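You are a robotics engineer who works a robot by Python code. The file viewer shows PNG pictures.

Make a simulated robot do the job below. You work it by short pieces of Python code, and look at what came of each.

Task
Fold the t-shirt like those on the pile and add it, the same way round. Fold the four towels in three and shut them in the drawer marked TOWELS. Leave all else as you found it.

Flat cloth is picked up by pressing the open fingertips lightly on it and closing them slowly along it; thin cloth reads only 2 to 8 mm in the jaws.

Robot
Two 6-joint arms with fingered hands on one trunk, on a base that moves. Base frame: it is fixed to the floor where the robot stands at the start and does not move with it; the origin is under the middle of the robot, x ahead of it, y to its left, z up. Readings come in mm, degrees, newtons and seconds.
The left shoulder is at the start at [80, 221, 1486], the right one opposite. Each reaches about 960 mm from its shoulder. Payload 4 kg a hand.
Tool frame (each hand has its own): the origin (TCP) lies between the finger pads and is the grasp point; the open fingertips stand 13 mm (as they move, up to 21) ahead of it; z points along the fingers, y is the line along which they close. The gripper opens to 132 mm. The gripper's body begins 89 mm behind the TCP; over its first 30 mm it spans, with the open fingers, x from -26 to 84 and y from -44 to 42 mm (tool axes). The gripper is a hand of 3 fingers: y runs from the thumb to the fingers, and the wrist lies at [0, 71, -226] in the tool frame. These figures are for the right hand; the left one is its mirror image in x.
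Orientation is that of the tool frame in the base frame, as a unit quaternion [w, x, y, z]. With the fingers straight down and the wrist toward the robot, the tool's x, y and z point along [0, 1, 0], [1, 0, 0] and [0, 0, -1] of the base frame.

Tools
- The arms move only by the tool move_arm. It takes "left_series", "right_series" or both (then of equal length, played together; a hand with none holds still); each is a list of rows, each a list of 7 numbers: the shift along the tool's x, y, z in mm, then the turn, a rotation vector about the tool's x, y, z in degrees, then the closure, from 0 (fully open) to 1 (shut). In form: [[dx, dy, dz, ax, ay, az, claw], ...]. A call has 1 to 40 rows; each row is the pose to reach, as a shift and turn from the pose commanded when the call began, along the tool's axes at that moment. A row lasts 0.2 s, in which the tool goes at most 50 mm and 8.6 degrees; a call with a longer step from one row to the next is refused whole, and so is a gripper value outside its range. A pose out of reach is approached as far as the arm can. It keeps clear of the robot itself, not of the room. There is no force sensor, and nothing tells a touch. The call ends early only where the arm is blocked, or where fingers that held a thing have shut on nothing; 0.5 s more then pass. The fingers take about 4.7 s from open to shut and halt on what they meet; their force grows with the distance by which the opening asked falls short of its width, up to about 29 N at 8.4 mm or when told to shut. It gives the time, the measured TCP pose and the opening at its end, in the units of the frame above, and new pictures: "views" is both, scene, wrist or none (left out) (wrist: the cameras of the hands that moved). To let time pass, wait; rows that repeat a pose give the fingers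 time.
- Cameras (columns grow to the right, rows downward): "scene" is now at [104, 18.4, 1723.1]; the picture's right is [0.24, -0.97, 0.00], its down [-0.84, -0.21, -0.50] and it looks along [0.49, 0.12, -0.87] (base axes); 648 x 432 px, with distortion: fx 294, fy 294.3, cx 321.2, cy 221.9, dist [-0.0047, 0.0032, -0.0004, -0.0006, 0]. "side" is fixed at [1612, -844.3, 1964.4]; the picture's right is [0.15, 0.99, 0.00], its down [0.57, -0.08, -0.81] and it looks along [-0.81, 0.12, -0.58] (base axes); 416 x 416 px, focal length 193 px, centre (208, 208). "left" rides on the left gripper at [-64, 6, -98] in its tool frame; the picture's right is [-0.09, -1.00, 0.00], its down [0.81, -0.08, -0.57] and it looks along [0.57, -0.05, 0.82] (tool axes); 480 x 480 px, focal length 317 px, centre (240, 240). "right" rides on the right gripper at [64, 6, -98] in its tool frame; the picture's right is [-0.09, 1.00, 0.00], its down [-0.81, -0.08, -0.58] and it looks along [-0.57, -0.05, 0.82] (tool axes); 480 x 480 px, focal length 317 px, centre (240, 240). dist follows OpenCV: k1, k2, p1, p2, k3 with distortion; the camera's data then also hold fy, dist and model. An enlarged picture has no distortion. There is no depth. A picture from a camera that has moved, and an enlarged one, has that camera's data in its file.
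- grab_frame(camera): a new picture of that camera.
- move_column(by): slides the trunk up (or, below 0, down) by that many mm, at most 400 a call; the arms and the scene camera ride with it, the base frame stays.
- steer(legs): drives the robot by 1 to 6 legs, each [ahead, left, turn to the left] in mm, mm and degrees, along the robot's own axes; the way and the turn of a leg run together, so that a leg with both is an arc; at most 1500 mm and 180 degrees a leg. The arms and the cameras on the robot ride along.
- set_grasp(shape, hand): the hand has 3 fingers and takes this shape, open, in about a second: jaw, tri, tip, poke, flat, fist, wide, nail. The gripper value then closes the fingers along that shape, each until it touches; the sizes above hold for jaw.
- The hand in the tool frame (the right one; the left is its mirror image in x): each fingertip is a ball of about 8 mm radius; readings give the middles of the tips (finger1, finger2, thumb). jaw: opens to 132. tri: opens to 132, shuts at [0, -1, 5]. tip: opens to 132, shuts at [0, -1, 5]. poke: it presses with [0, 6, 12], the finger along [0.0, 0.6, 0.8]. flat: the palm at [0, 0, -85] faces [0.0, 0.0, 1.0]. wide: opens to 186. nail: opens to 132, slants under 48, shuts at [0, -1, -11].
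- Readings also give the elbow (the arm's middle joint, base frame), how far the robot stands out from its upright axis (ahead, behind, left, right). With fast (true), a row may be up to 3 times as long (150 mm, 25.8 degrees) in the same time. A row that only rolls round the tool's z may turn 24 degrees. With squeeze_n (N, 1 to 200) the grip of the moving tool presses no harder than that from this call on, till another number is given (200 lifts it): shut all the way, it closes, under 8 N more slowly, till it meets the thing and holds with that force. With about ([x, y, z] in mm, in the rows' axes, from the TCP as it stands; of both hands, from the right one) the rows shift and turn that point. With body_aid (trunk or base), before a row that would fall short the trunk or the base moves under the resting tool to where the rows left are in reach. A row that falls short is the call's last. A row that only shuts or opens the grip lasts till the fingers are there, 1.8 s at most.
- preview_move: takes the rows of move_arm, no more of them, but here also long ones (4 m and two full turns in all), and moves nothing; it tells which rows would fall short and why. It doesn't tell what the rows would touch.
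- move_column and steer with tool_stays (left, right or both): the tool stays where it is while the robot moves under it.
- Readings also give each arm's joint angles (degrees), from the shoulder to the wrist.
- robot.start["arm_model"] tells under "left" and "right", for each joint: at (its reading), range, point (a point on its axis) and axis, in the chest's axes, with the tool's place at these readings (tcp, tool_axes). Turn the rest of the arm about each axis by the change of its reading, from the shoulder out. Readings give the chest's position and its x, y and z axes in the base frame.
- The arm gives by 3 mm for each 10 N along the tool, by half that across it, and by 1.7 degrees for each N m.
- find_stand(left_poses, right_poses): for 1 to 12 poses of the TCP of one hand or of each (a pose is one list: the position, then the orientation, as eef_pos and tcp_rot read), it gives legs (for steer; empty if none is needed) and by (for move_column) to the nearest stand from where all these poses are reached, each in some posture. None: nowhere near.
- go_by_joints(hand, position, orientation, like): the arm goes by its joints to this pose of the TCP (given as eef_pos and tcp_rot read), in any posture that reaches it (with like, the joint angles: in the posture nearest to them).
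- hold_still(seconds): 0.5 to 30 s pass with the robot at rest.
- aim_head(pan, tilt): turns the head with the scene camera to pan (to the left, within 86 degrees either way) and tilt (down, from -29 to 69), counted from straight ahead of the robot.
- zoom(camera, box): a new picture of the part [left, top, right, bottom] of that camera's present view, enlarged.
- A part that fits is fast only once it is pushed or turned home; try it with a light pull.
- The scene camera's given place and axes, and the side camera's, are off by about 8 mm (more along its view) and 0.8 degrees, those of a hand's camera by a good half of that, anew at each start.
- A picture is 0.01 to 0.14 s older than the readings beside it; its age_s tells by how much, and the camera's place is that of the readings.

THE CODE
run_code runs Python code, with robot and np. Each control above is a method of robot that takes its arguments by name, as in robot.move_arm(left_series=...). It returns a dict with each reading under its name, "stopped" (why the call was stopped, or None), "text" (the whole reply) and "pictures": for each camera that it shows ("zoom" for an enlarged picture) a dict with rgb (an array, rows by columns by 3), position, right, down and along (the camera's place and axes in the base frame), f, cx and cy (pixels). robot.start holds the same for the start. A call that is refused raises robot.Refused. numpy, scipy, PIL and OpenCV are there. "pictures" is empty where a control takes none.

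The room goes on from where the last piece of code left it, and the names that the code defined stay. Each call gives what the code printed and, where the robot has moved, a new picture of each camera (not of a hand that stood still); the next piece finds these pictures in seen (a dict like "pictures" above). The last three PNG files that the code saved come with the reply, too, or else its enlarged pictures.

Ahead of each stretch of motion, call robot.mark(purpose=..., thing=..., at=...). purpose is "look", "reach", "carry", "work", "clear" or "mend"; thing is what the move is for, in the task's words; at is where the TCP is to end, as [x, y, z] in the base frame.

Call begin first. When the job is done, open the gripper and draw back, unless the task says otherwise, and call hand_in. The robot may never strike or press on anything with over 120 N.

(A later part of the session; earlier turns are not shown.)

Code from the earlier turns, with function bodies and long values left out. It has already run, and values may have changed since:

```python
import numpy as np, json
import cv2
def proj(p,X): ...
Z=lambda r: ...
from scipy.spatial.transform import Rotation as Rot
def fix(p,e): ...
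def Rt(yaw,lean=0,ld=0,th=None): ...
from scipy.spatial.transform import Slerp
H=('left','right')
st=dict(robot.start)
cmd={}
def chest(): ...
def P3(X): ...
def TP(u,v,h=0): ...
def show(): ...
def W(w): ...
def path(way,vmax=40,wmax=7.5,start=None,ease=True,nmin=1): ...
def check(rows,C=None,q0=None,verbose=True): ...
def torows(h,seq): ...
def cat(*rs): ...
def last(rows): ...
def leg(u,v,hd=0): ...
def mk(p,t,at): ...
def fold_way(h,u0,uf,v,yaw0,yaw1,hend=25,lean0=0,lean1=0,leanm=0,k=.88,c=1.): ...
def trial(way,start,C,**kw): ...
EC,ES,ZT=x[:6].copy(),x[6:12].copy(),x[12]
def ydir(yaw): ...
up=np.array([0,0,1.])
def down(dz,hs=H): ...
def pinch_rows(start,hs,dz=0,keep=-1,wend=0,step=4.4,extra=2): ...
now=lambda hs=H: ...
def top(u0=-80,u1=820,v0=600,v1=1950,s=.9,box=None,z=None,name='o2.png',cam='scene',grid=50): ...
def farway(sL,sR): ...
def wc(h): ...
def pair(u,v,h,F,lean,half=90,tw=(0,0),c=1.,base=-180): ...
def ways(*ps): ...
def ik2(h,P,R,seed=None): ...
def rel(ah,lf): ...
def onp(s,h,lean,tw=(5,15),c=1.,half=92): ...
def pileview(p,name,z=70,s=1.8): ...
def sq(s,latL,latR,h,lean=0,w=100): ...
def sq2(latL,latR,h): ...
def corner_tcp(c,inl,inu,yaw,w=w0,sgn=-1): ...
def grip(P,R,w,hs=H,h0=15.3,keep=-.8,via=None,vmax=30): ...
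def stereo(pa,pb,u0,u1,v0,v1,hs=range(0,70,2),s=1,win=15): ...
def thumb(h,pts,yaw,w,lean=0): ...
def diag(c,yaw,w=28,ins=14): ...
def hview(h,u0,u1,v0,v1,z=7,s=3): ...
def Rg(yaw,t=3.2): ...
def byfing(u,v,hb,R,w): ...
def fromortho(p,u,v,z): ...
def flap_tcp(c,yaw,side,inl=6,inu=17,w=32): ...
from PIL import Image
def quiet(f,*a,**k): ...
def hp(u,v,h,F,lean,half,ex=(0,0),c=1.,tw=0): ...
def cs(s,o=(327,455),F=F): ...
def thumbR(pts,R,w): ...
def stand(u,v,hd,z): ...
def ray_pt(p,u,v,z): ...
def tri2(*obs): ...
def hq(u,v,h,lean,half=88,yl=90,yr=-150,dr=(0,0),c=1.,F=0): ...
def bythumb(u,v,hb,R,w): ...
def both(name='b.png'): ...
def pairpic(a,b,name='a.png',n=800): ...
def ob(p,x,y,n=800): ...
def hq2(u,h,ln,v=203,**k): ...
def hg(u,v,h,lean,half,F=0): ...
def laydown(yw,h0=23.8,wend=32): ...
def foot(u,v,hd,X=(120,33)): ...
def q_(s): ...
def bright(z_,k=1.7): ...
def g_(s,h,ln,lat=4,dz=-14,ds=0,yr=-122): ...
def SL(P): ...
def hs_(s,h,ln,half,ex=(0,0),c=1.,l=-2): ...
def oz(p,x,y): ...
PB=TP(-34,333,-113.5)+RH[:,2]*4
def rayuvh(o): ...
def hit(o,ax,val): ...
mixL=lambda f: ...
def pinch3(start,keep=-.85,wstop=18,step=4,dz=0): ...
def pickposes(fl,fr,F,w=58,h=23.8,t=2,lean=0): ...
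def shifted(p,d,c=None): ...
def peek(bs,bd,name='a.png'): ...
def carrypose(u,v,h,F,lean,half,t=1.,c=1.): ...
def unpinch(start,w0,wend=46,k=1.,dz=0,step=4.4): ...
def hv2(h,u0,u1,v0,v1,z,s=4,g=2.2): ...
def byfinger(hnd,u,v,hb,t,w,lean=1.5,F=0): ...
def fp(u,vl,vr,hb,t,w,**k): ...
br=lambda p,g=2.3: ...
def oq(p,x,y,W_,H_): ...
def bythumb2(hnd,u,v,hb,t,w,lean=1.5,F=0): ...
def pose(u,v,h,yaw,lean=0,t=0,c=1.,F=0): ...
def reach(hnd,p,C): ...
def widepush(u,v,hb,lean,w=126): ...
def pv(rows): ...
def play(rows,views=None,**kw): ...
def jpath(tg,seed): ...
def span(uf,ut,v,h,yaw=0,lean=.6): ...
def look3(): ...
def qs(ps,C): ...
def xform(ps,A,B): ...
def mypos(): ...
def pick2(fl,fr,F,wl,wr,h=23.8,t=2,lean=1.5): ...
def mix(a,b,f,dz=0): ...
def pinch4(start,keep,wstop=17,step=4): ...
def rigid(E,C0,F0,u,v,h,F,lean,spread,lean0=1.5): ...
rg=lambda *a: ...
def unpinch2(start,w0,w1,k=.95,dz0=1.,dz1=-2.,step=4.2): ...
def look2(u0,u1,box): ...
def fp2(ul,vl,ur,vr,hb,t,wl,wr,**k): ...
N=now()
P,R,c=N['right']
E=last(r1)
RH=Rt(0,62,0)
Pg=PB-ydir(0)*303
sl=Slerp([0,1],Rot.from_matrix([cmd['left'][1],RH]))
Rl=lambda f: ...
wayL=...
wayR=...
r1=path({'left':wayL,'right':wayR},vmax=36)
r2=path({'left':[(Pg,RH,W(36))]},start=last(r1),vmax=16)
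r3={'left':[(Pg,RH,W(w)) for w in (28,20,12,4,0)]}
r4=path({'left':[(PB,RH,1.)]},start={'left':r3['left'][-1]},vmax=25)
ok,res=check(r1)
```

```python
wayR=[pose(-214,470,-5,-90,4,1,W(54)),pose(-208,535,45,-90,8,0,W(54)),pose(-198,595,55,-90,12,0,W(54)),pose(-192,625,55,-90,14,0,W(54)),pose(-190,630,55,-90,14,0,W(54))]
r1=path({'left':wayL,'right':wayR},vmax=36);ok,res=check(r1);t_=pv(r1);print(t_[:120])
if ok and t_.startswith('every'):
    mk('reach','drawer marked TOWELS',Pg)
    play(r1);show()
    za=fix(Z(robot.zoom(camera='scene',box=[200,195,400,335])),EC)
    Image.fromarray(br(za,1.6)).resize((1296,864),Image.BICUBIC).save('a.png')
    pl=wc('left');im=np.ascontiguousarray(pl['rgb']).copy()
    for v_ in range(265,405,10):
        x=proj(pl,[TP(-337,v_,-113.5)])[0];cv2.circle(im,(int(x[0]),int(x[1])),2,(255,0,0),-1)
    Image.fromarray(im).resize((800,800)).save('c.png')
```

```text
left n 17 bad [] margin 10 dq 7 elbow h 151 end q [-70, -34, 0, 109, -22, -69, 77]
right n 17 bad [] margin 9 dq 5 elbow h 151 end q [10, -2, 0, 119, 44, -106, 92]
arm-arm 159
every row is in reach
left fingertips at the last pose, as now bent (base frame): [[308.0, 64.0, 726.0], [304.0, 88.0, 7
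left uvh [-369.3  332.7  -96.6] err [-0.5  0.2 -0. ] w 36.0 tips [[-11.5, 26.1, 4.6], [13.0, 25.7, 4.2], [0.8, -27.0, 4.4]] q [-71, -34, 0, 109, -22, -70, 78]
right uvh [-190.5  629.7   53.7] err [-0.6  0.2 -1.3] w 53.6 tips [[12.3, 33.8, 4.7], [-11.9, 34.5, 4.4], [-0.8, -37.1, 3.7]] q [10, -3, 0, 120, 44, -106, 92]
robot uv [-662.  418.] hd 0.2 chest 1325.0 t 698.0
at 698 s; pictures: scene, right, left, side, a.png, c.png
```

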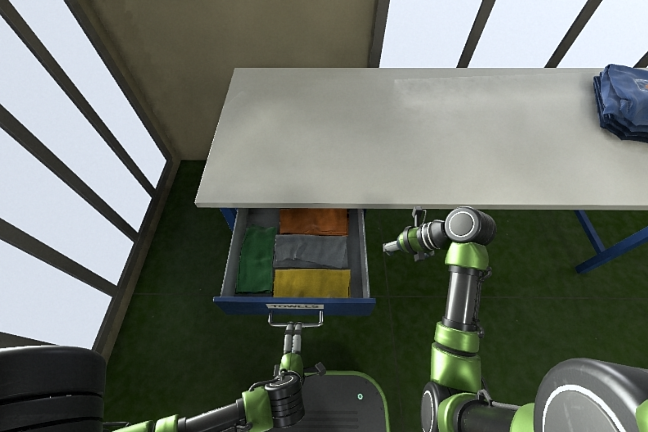

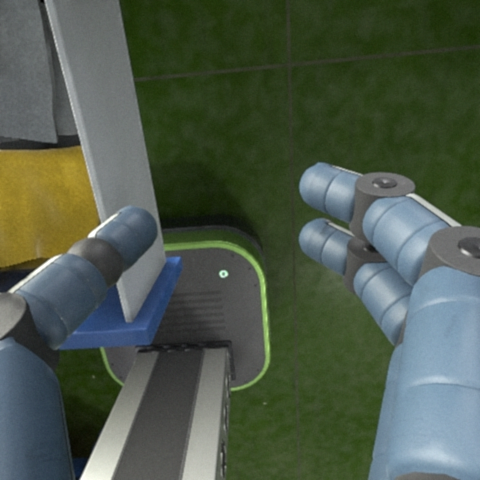

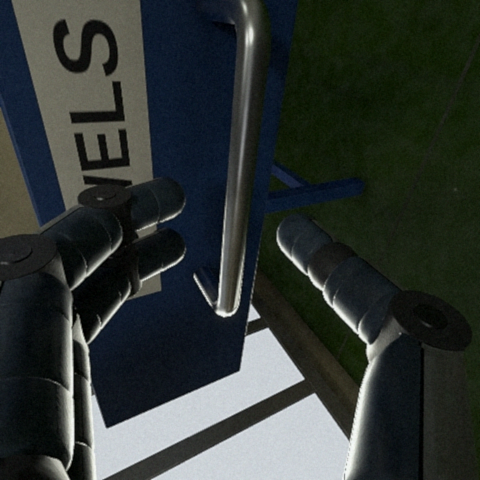

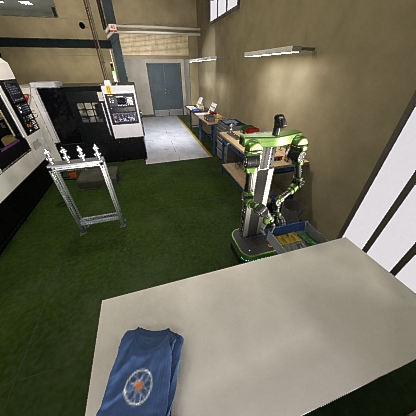

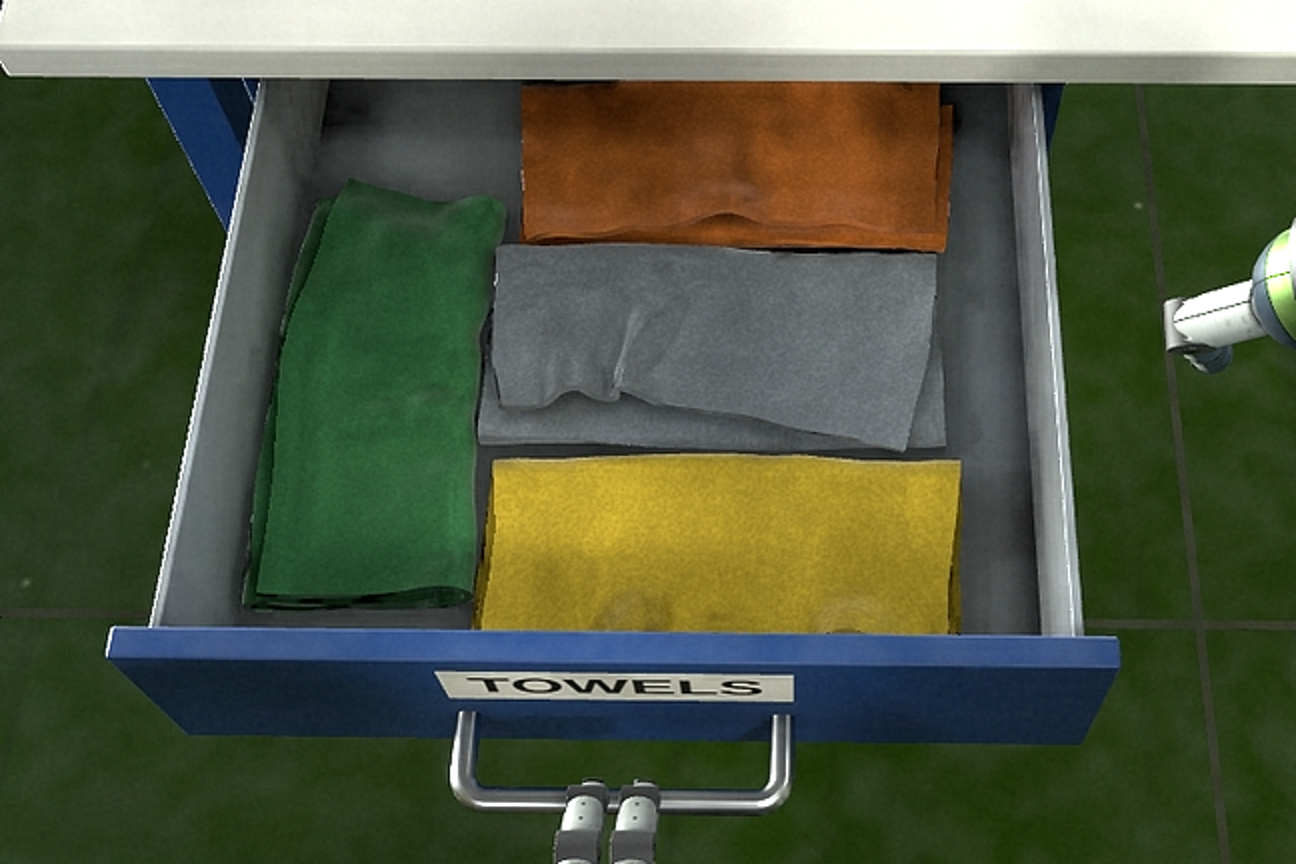

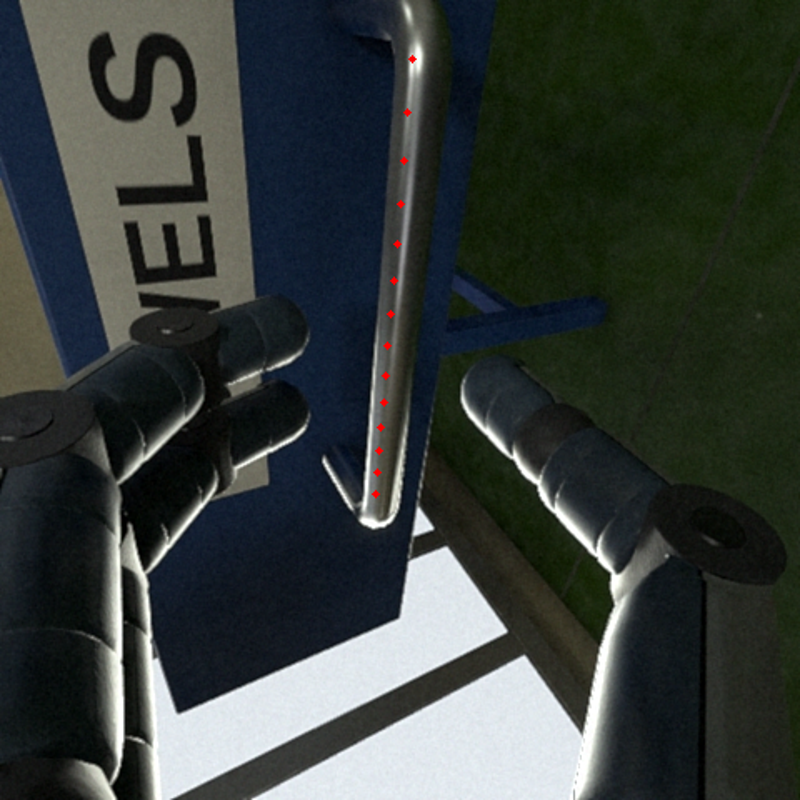

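```python
r2=path({'left':[(Pg-ydir(0)*1,RH,W(34))]},vmax=16)
r3={'left':[(Pg-ydir(0)*1,RH,W(w)) for w in (26,18,10,3,0)]}
play(cat(r2,r3));show()
mk('work','drawer marked TOWELS',PB)
r4=path({'left':[(PB-ydir(0)*22,RH,1.)]},vmax=24)
r5={'left':[(PB-ydir(0)*d,RH,1.) for d in (14,8,3,0,-1.5)]}
rows={'left':r4['left'][:-1]+r5['left']}
ok,_=check(rows)
if ok:
    play(rows);show()
    za=fix(Z(robot.zoom(camera='scene',box=[210,175,390,295])),EC)
    Image.fromarray(br(za,1.6)).resize((1296,864),Image.BICUBIC).save('a.png')
    Image.fromarray(wc('left')['rgb']).resize((800,800)).save('c.png')
```

```text
left uvh [-333.1  332.4 -117.8] err [ 1.3  0.8 -2.4] w 0.7 tips [[-12.3, -0.6, 1.8], [12.2, -0.3, 2.0], [0.3, -4.7, 0.9]] q [-59, -31, 0, 104, -21, -64, 67]
right uvh [-189.7  629.7   53.9] err [ 0.2  0.3 -1.1] w 53.6 tips [[12.3, 33.8, 4.7], [-11.9, 34.5, 4.4], [-0.8, -37.1, 3.7]] q [10, -3, 0, 120, 44, -106, 92]
robot uv [-662.  418.] hd 0.2 chest 1324.7 t 702.4
left n 18 bad [] margin 36 dq 6 elbow h 151 end q [-19, 7, 0, 71, -8, -58, 22]
left uvh [ -29.   333.  -116.2] err [-0.  -0.  -0.8] w 0.7 tips [[-12.4, -1.1, 1.0], [11.8, -2.0, 1.6], [-0.2, -4.1, 0.4]] q [-19, 7, 0, 72, -9, -58, 23]
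right uvh [-190.4  630.3   53.9] err [-0.4 -0.4 -1.1] w 53.6 tips [[12.3, 33.8, 4.7], [-11.9, 34.5, 4.4], [-0.8, -37.1, 3.7]] q [10, -3, 0, 120, 44, -106, 92]
robot uv [-662.  418.] hd 0.2 chest 1324.9 t 706.7
at 707 s; pictures: scene, left, side, a.png, c.png
```

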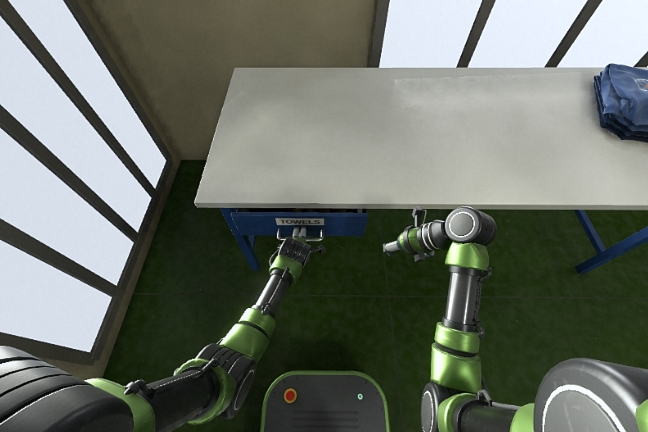

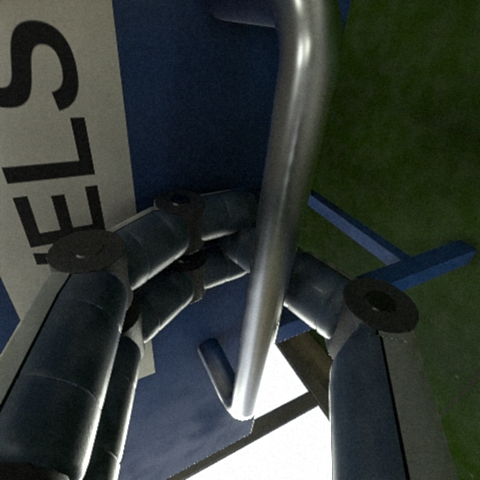

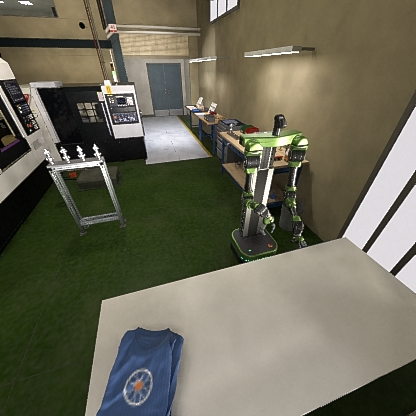

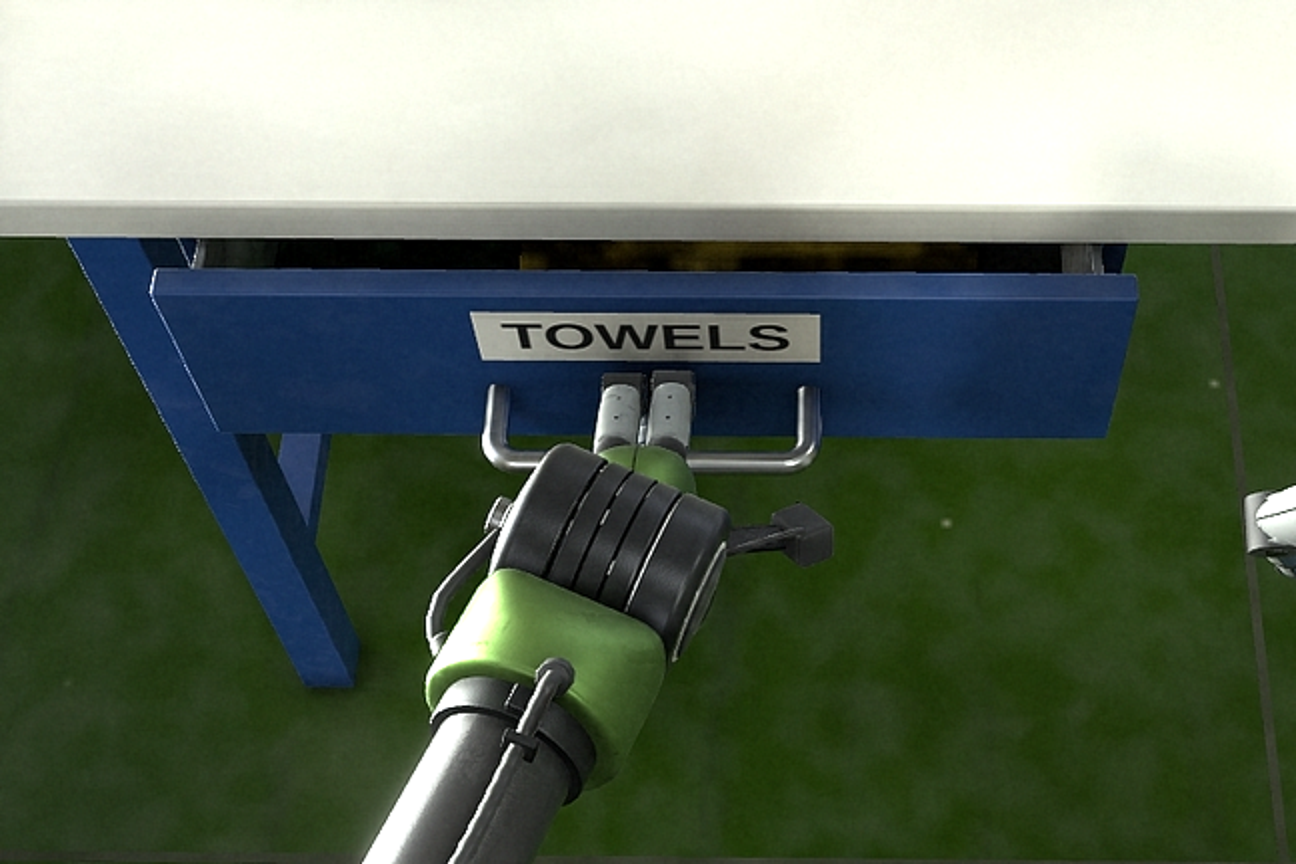

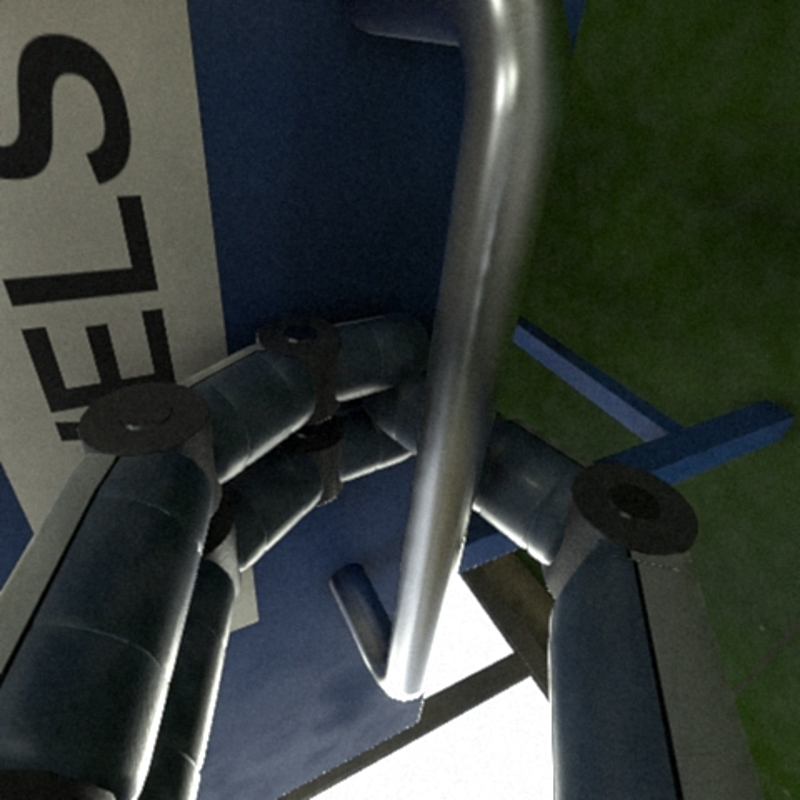

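```python
print('front top outer',hit(oz(za,645,298),2,-31),'inner',hit(oz(za,645,271),2,-31),'bottom',hit(oz(za,645,435),2,-160))
print('table edge bottom',hit(oz(za,645,241),1,333),hit(oz(za,645,241),0,0),'top',hit(oz(za,645,205),0,0))
print('bar',hit(oz(za,750,463),2,-113.5))
pl=wc('left')
print('bar by hand cam',hit(ob(pl,462,300),2,-113.5),hit(ob(pl,430,520),2,-113.5))
```

```text
front top outer [-23.9 334.5 -31. ] inner [ -9.1 333.8 -31. ] bottom [ -22.3  325.4 -160. ]
table edge bottom [  8.  333.  -31.4] [  0.  334.2 -20. ] top [  0.  336.1   8. ]
bar [ -63.8  380.3 -113.5]
bar by hand cam [ -52.8  367.1 -113.5] [ -54.2  319.  -113.5]
at 707 s; pictures: none, as the robot has not moved
```

```python
P,R,c=now()['left']
rows={'left':[(P+ydir(0)*d,R,1.) for d in (6,13,19,23,26,28)]}
ok,_=check(rows)
if ok:
    play(rows);show()
    za=fix(Z(robot.zoom(camera='scene',box=[210,175,390,295])),EC)
    Image.fromarray(br(za,1.6)).resize((1296,864),Image.BICUBIC).save('a.png')
```

```text
left n 6 bad [] margin 58 dq 2 elbow h 162 end q [-18, 12, 0, 65, -8, -56, 21]
left uvh [  -1.9  333.2 -116.2] err [-0.9 -0.3 -0.8] w 0.7 tips [[-12.4, -1.1, 1.0], [11.8, -2.0, 1.6], [-0.2, -4.1, 0.4]] q [-18, 11, 0, 66, -8, -56, 22]
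right uvh [-190.5  629.9   53.9] err [-0.5  0.  -1.1] w 53.6 tips [[12.3, 33.8, 4.7], [-11.9, 34.5, 4.4], [-0.8, -37.1, 3.7]] q [10, -3, 0, 120, 44, -106, 92]
robot uv [-662.  418.] hd 0.2 chest 1324.9 t 708.2
at 708 s; pictures: scene, left, side, a.png
```

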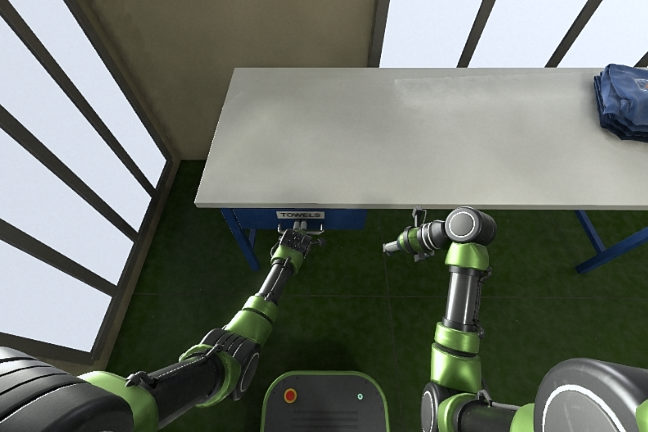

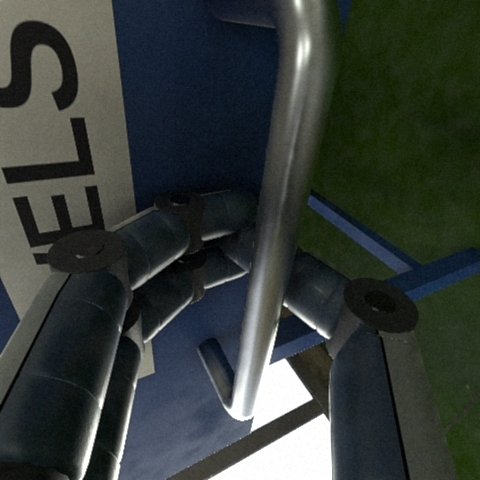

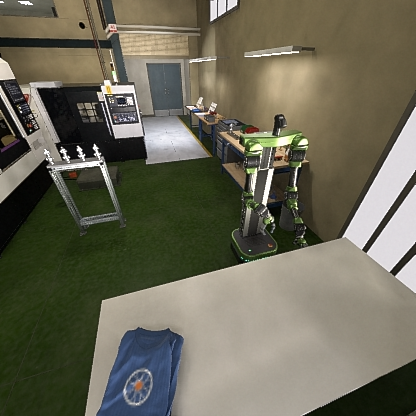

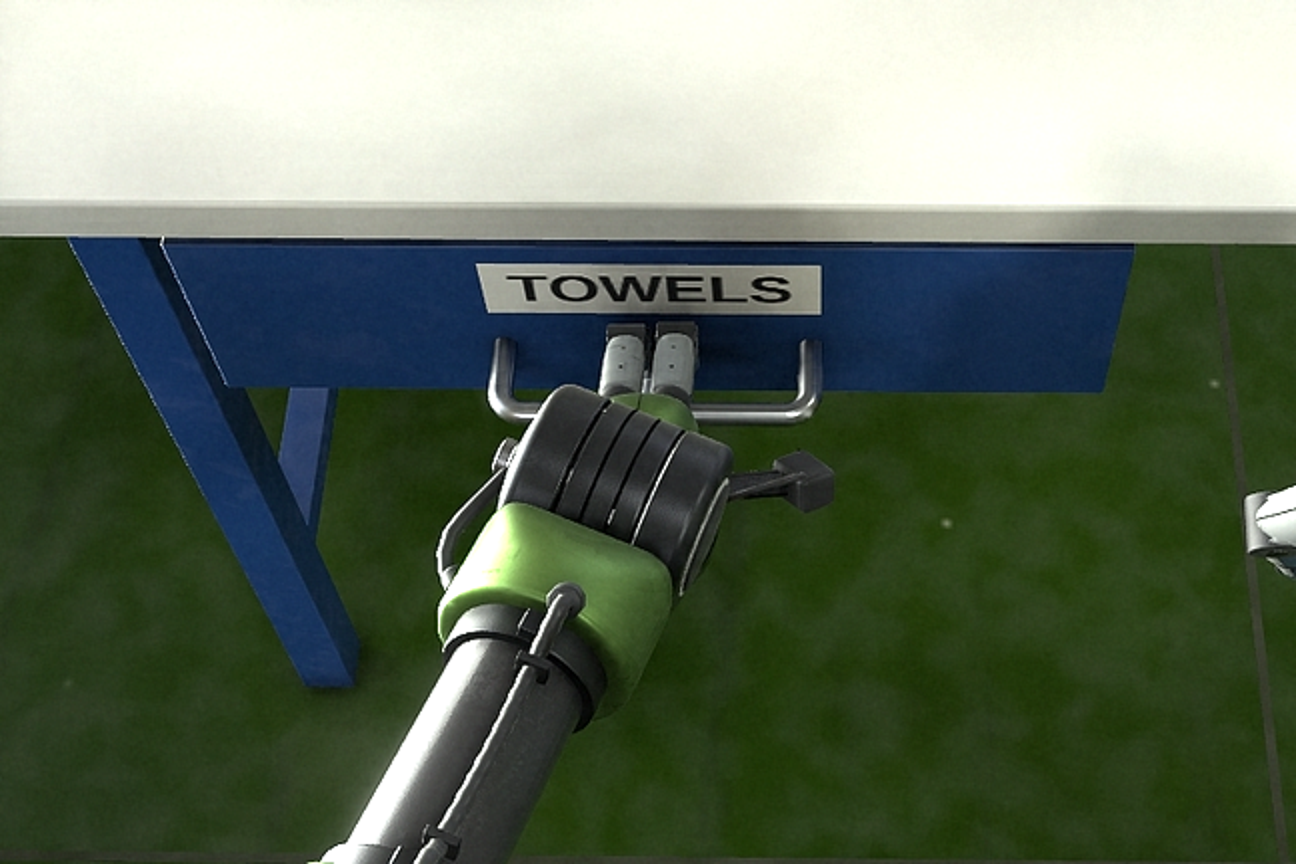

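```python
za0=za
print('bar',hit(oz(za,750,413),2,-113.5),'bottom',hit(oz(za,900,390),2,-160))
P,R,c=now()['left']
play({'left':[(P+ydir(0)*d,R,1.) for d in (2,4)]});show()
za=fix(Z(robot.zoom(camera='scene',box=[210,175,390,295])),EC)
def edge(p):
    g=p['rgb'].astype(float);h_,w_=g.shape[:2];col=(g[:,int(w_*.68):int(w_*.8),2]-g[:,int(w_*.68):int(w_*.8),1]).mean(1);y0,y1=int(h_*.4),int(h_*.52)
    s=col[y0:y1];return y0+((s-s[-1])/(s[0]-s[-1])).sum()
print(edge(za0),edge(za),za['rgb'].shape)
```

```text
bar [ -36.1  379.6 -113.5] bottom [   4.8  453.8 -160. ]
left uvh [  -1.1  333.1 -116.3] err [-4.  -0.7 -0.9] w 0.7 tips [[-12.4, -1.1, 1.0], [11.8, -2.0, 1.6], [-0.2, -4.1, 0.4]] q [-18, 12, 0, 65, -8, -56, 21]
right uvh [-191.2  630.3   54.2] err [-1.2 -0.5 -0.8] w 53.6 tips [[12.3, 33.8, 4.7], [-11.9, 34.5, 4.4], [-0.8, -37.1, 3.7]] q [10, -3, 0, 120, 44, -106, 92]
robot uv [-662.  418.] hd 0.2 chest 1325.0 t 708.8
197.79565340107254 196.91902604756513 (436, 648, 3)
at 709 s; pictures: scene, side, 1040_zoom.png
```

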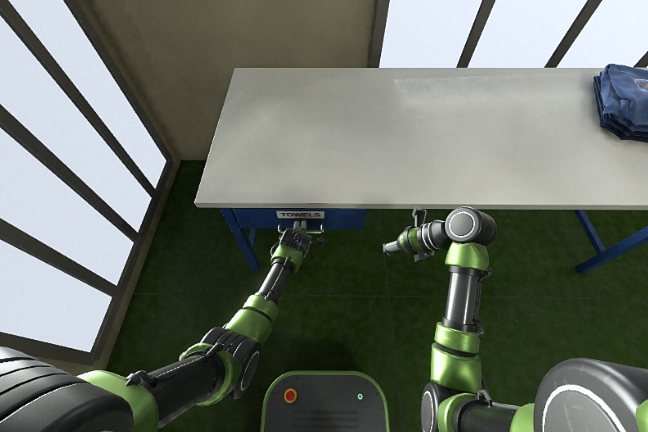

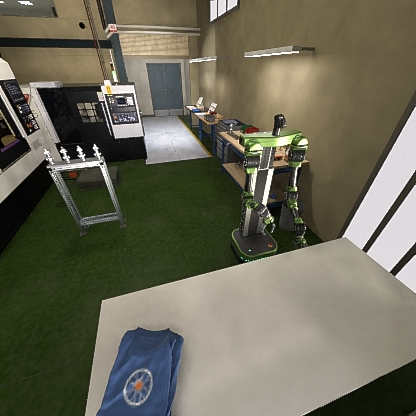

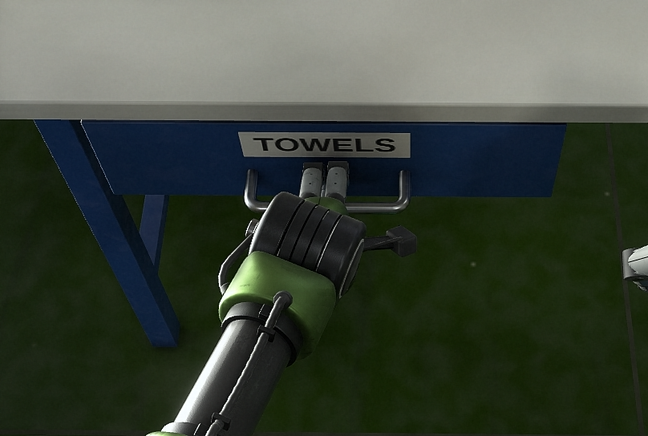

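```python
seq=[pose(u_,333,-115.6,0,62,0,W(w)) for u_,w in ((-6,0),(-12,6),(-16,14),(-19,22),(-21,30),(-22,38))]
mk('clear','drawer marked TOWELS',TP(-190,260,-20))
play({'left':seq});show()
if st['left_gripper_width']>30:
    rows=path({'left':[pose(-36,333,-112,0,62,0,W(42)),pose(-75,333,-92,0,62,0,W(48)),pose(-140,305,-55,8,56,0,W(56)),pose(-200,250,-20,22,48,0,W(64))]},vmax=30)
    ok,_=check(rows);t_=pv(rows);print(t_[:100])
    if ok and t_.startswith('every'): play(rows);show()
za=fix(Z(robot.zoom(camera='scene',box=[210,175,390,295])),EC)
print(edge(za))
Image.fromarray(br(za,1.6)).resize((1296,864),Image.BICUBIC).save('a.png')
zt=Z(robot.zoom(camera='side',box=[85,315,195,416]));Image.fromarray(zt['rgb']).resize((800,800),Image.BICUBIC).save('c.png')
```

```text
left uvh [ -22.1  332.6 -115.9] err [-0.2  0.4 -0.3] w 38.2 tips [[-11.7, 26.7, 5.6], [12.3, 26.8, 5.3], [-0.2, -28.5, 3.7]] q [-19, 8, 0, 70, -8, -58, 22]
right uvh [-190.6  630.    54. ] err [-0.6 -0.1 -1. ] w 53.6 tips [[12.3, 33.8, 4.7], [-11.9, 34.5, 4.4], [-0.8, -37.1, 3.7]] q [10, -3, 0, 120, 44, -106, 92]
robot uv [-662.  418.] hd 0.2 chest 1325.0 t 710.8
left n 10 bad [] margin 27 dq 8 elbow h 151 end q [-5, -19, 0, 118, 13, -88, 22]
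every row is in reach
left fingertips at the last pose, as now bent (base frame): [[464.0, 184.0, 79
left uvh [-200.2  250.4  -20.2] err [-0.1 -0.4 -0.2] w 63.4 tips [[-11.8, 39.4, 4.8], [12.3, 40.8, 5.0], [-0.4, -40.8, 3.9]] q [-6, -19, 0, 118, 13, -88, 23]
right uvh [-190.6  629.8   54. ] err [-0.6  0.1 -1. ] w 53.6 tips [[12.3, 33.8, 4.7], [-11.9, 34.5, 4.4], [-0.8, -37.1, 3.7]] q [10, -3, 0, 120, 44, -106, 92]
robot uv [-662.  418.] hd 0.2 chest 1325.0 t 713.3
197.58889528193325
at 713 s; pictures: scene, left, side, a.png, c.png
```

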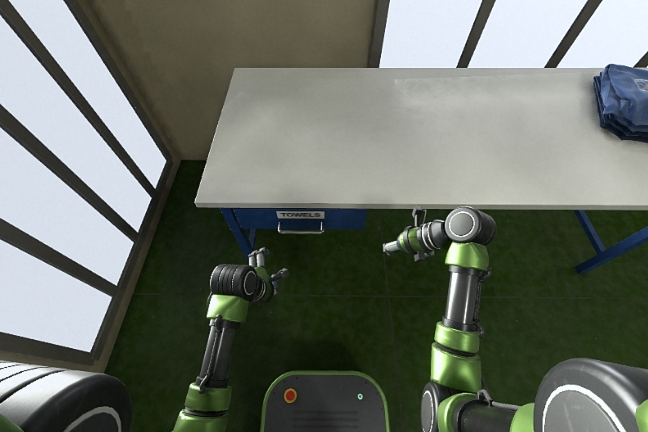

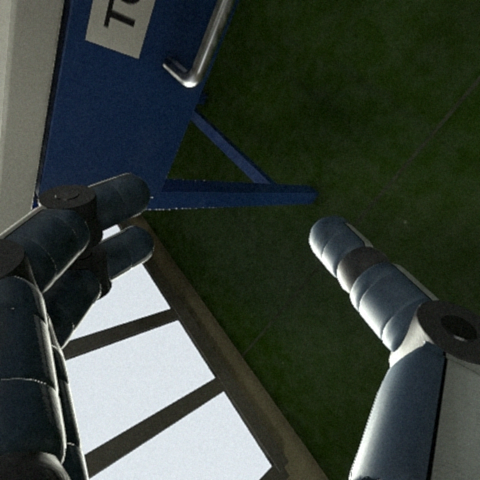

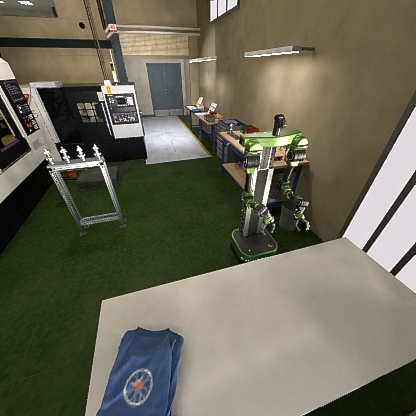

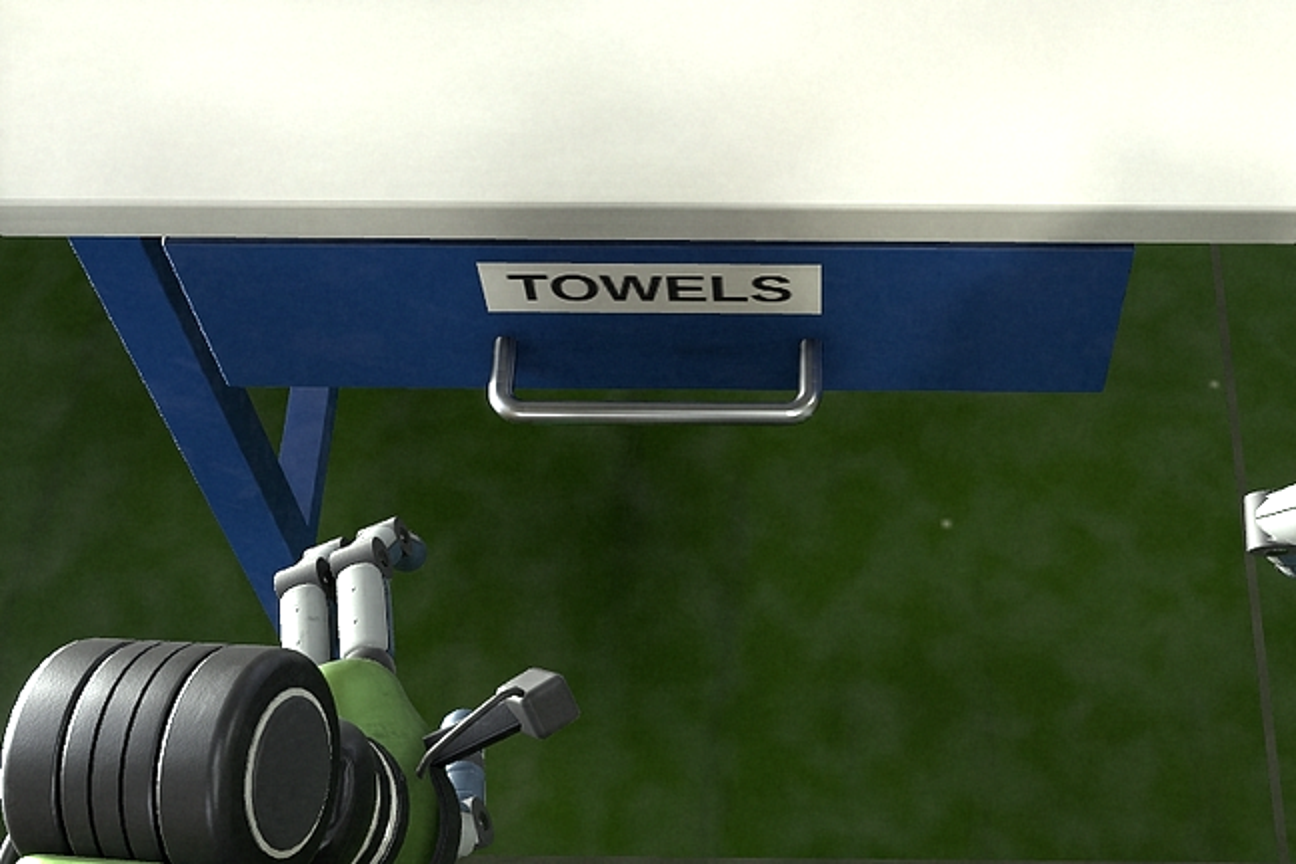

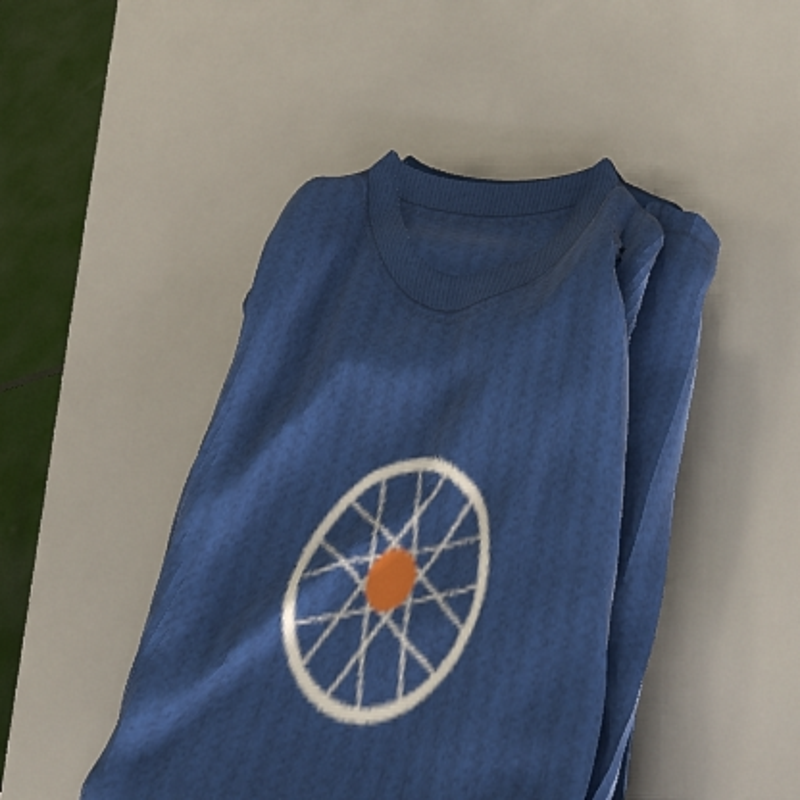

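Request:
hand_in()

```text
Handed in.
```

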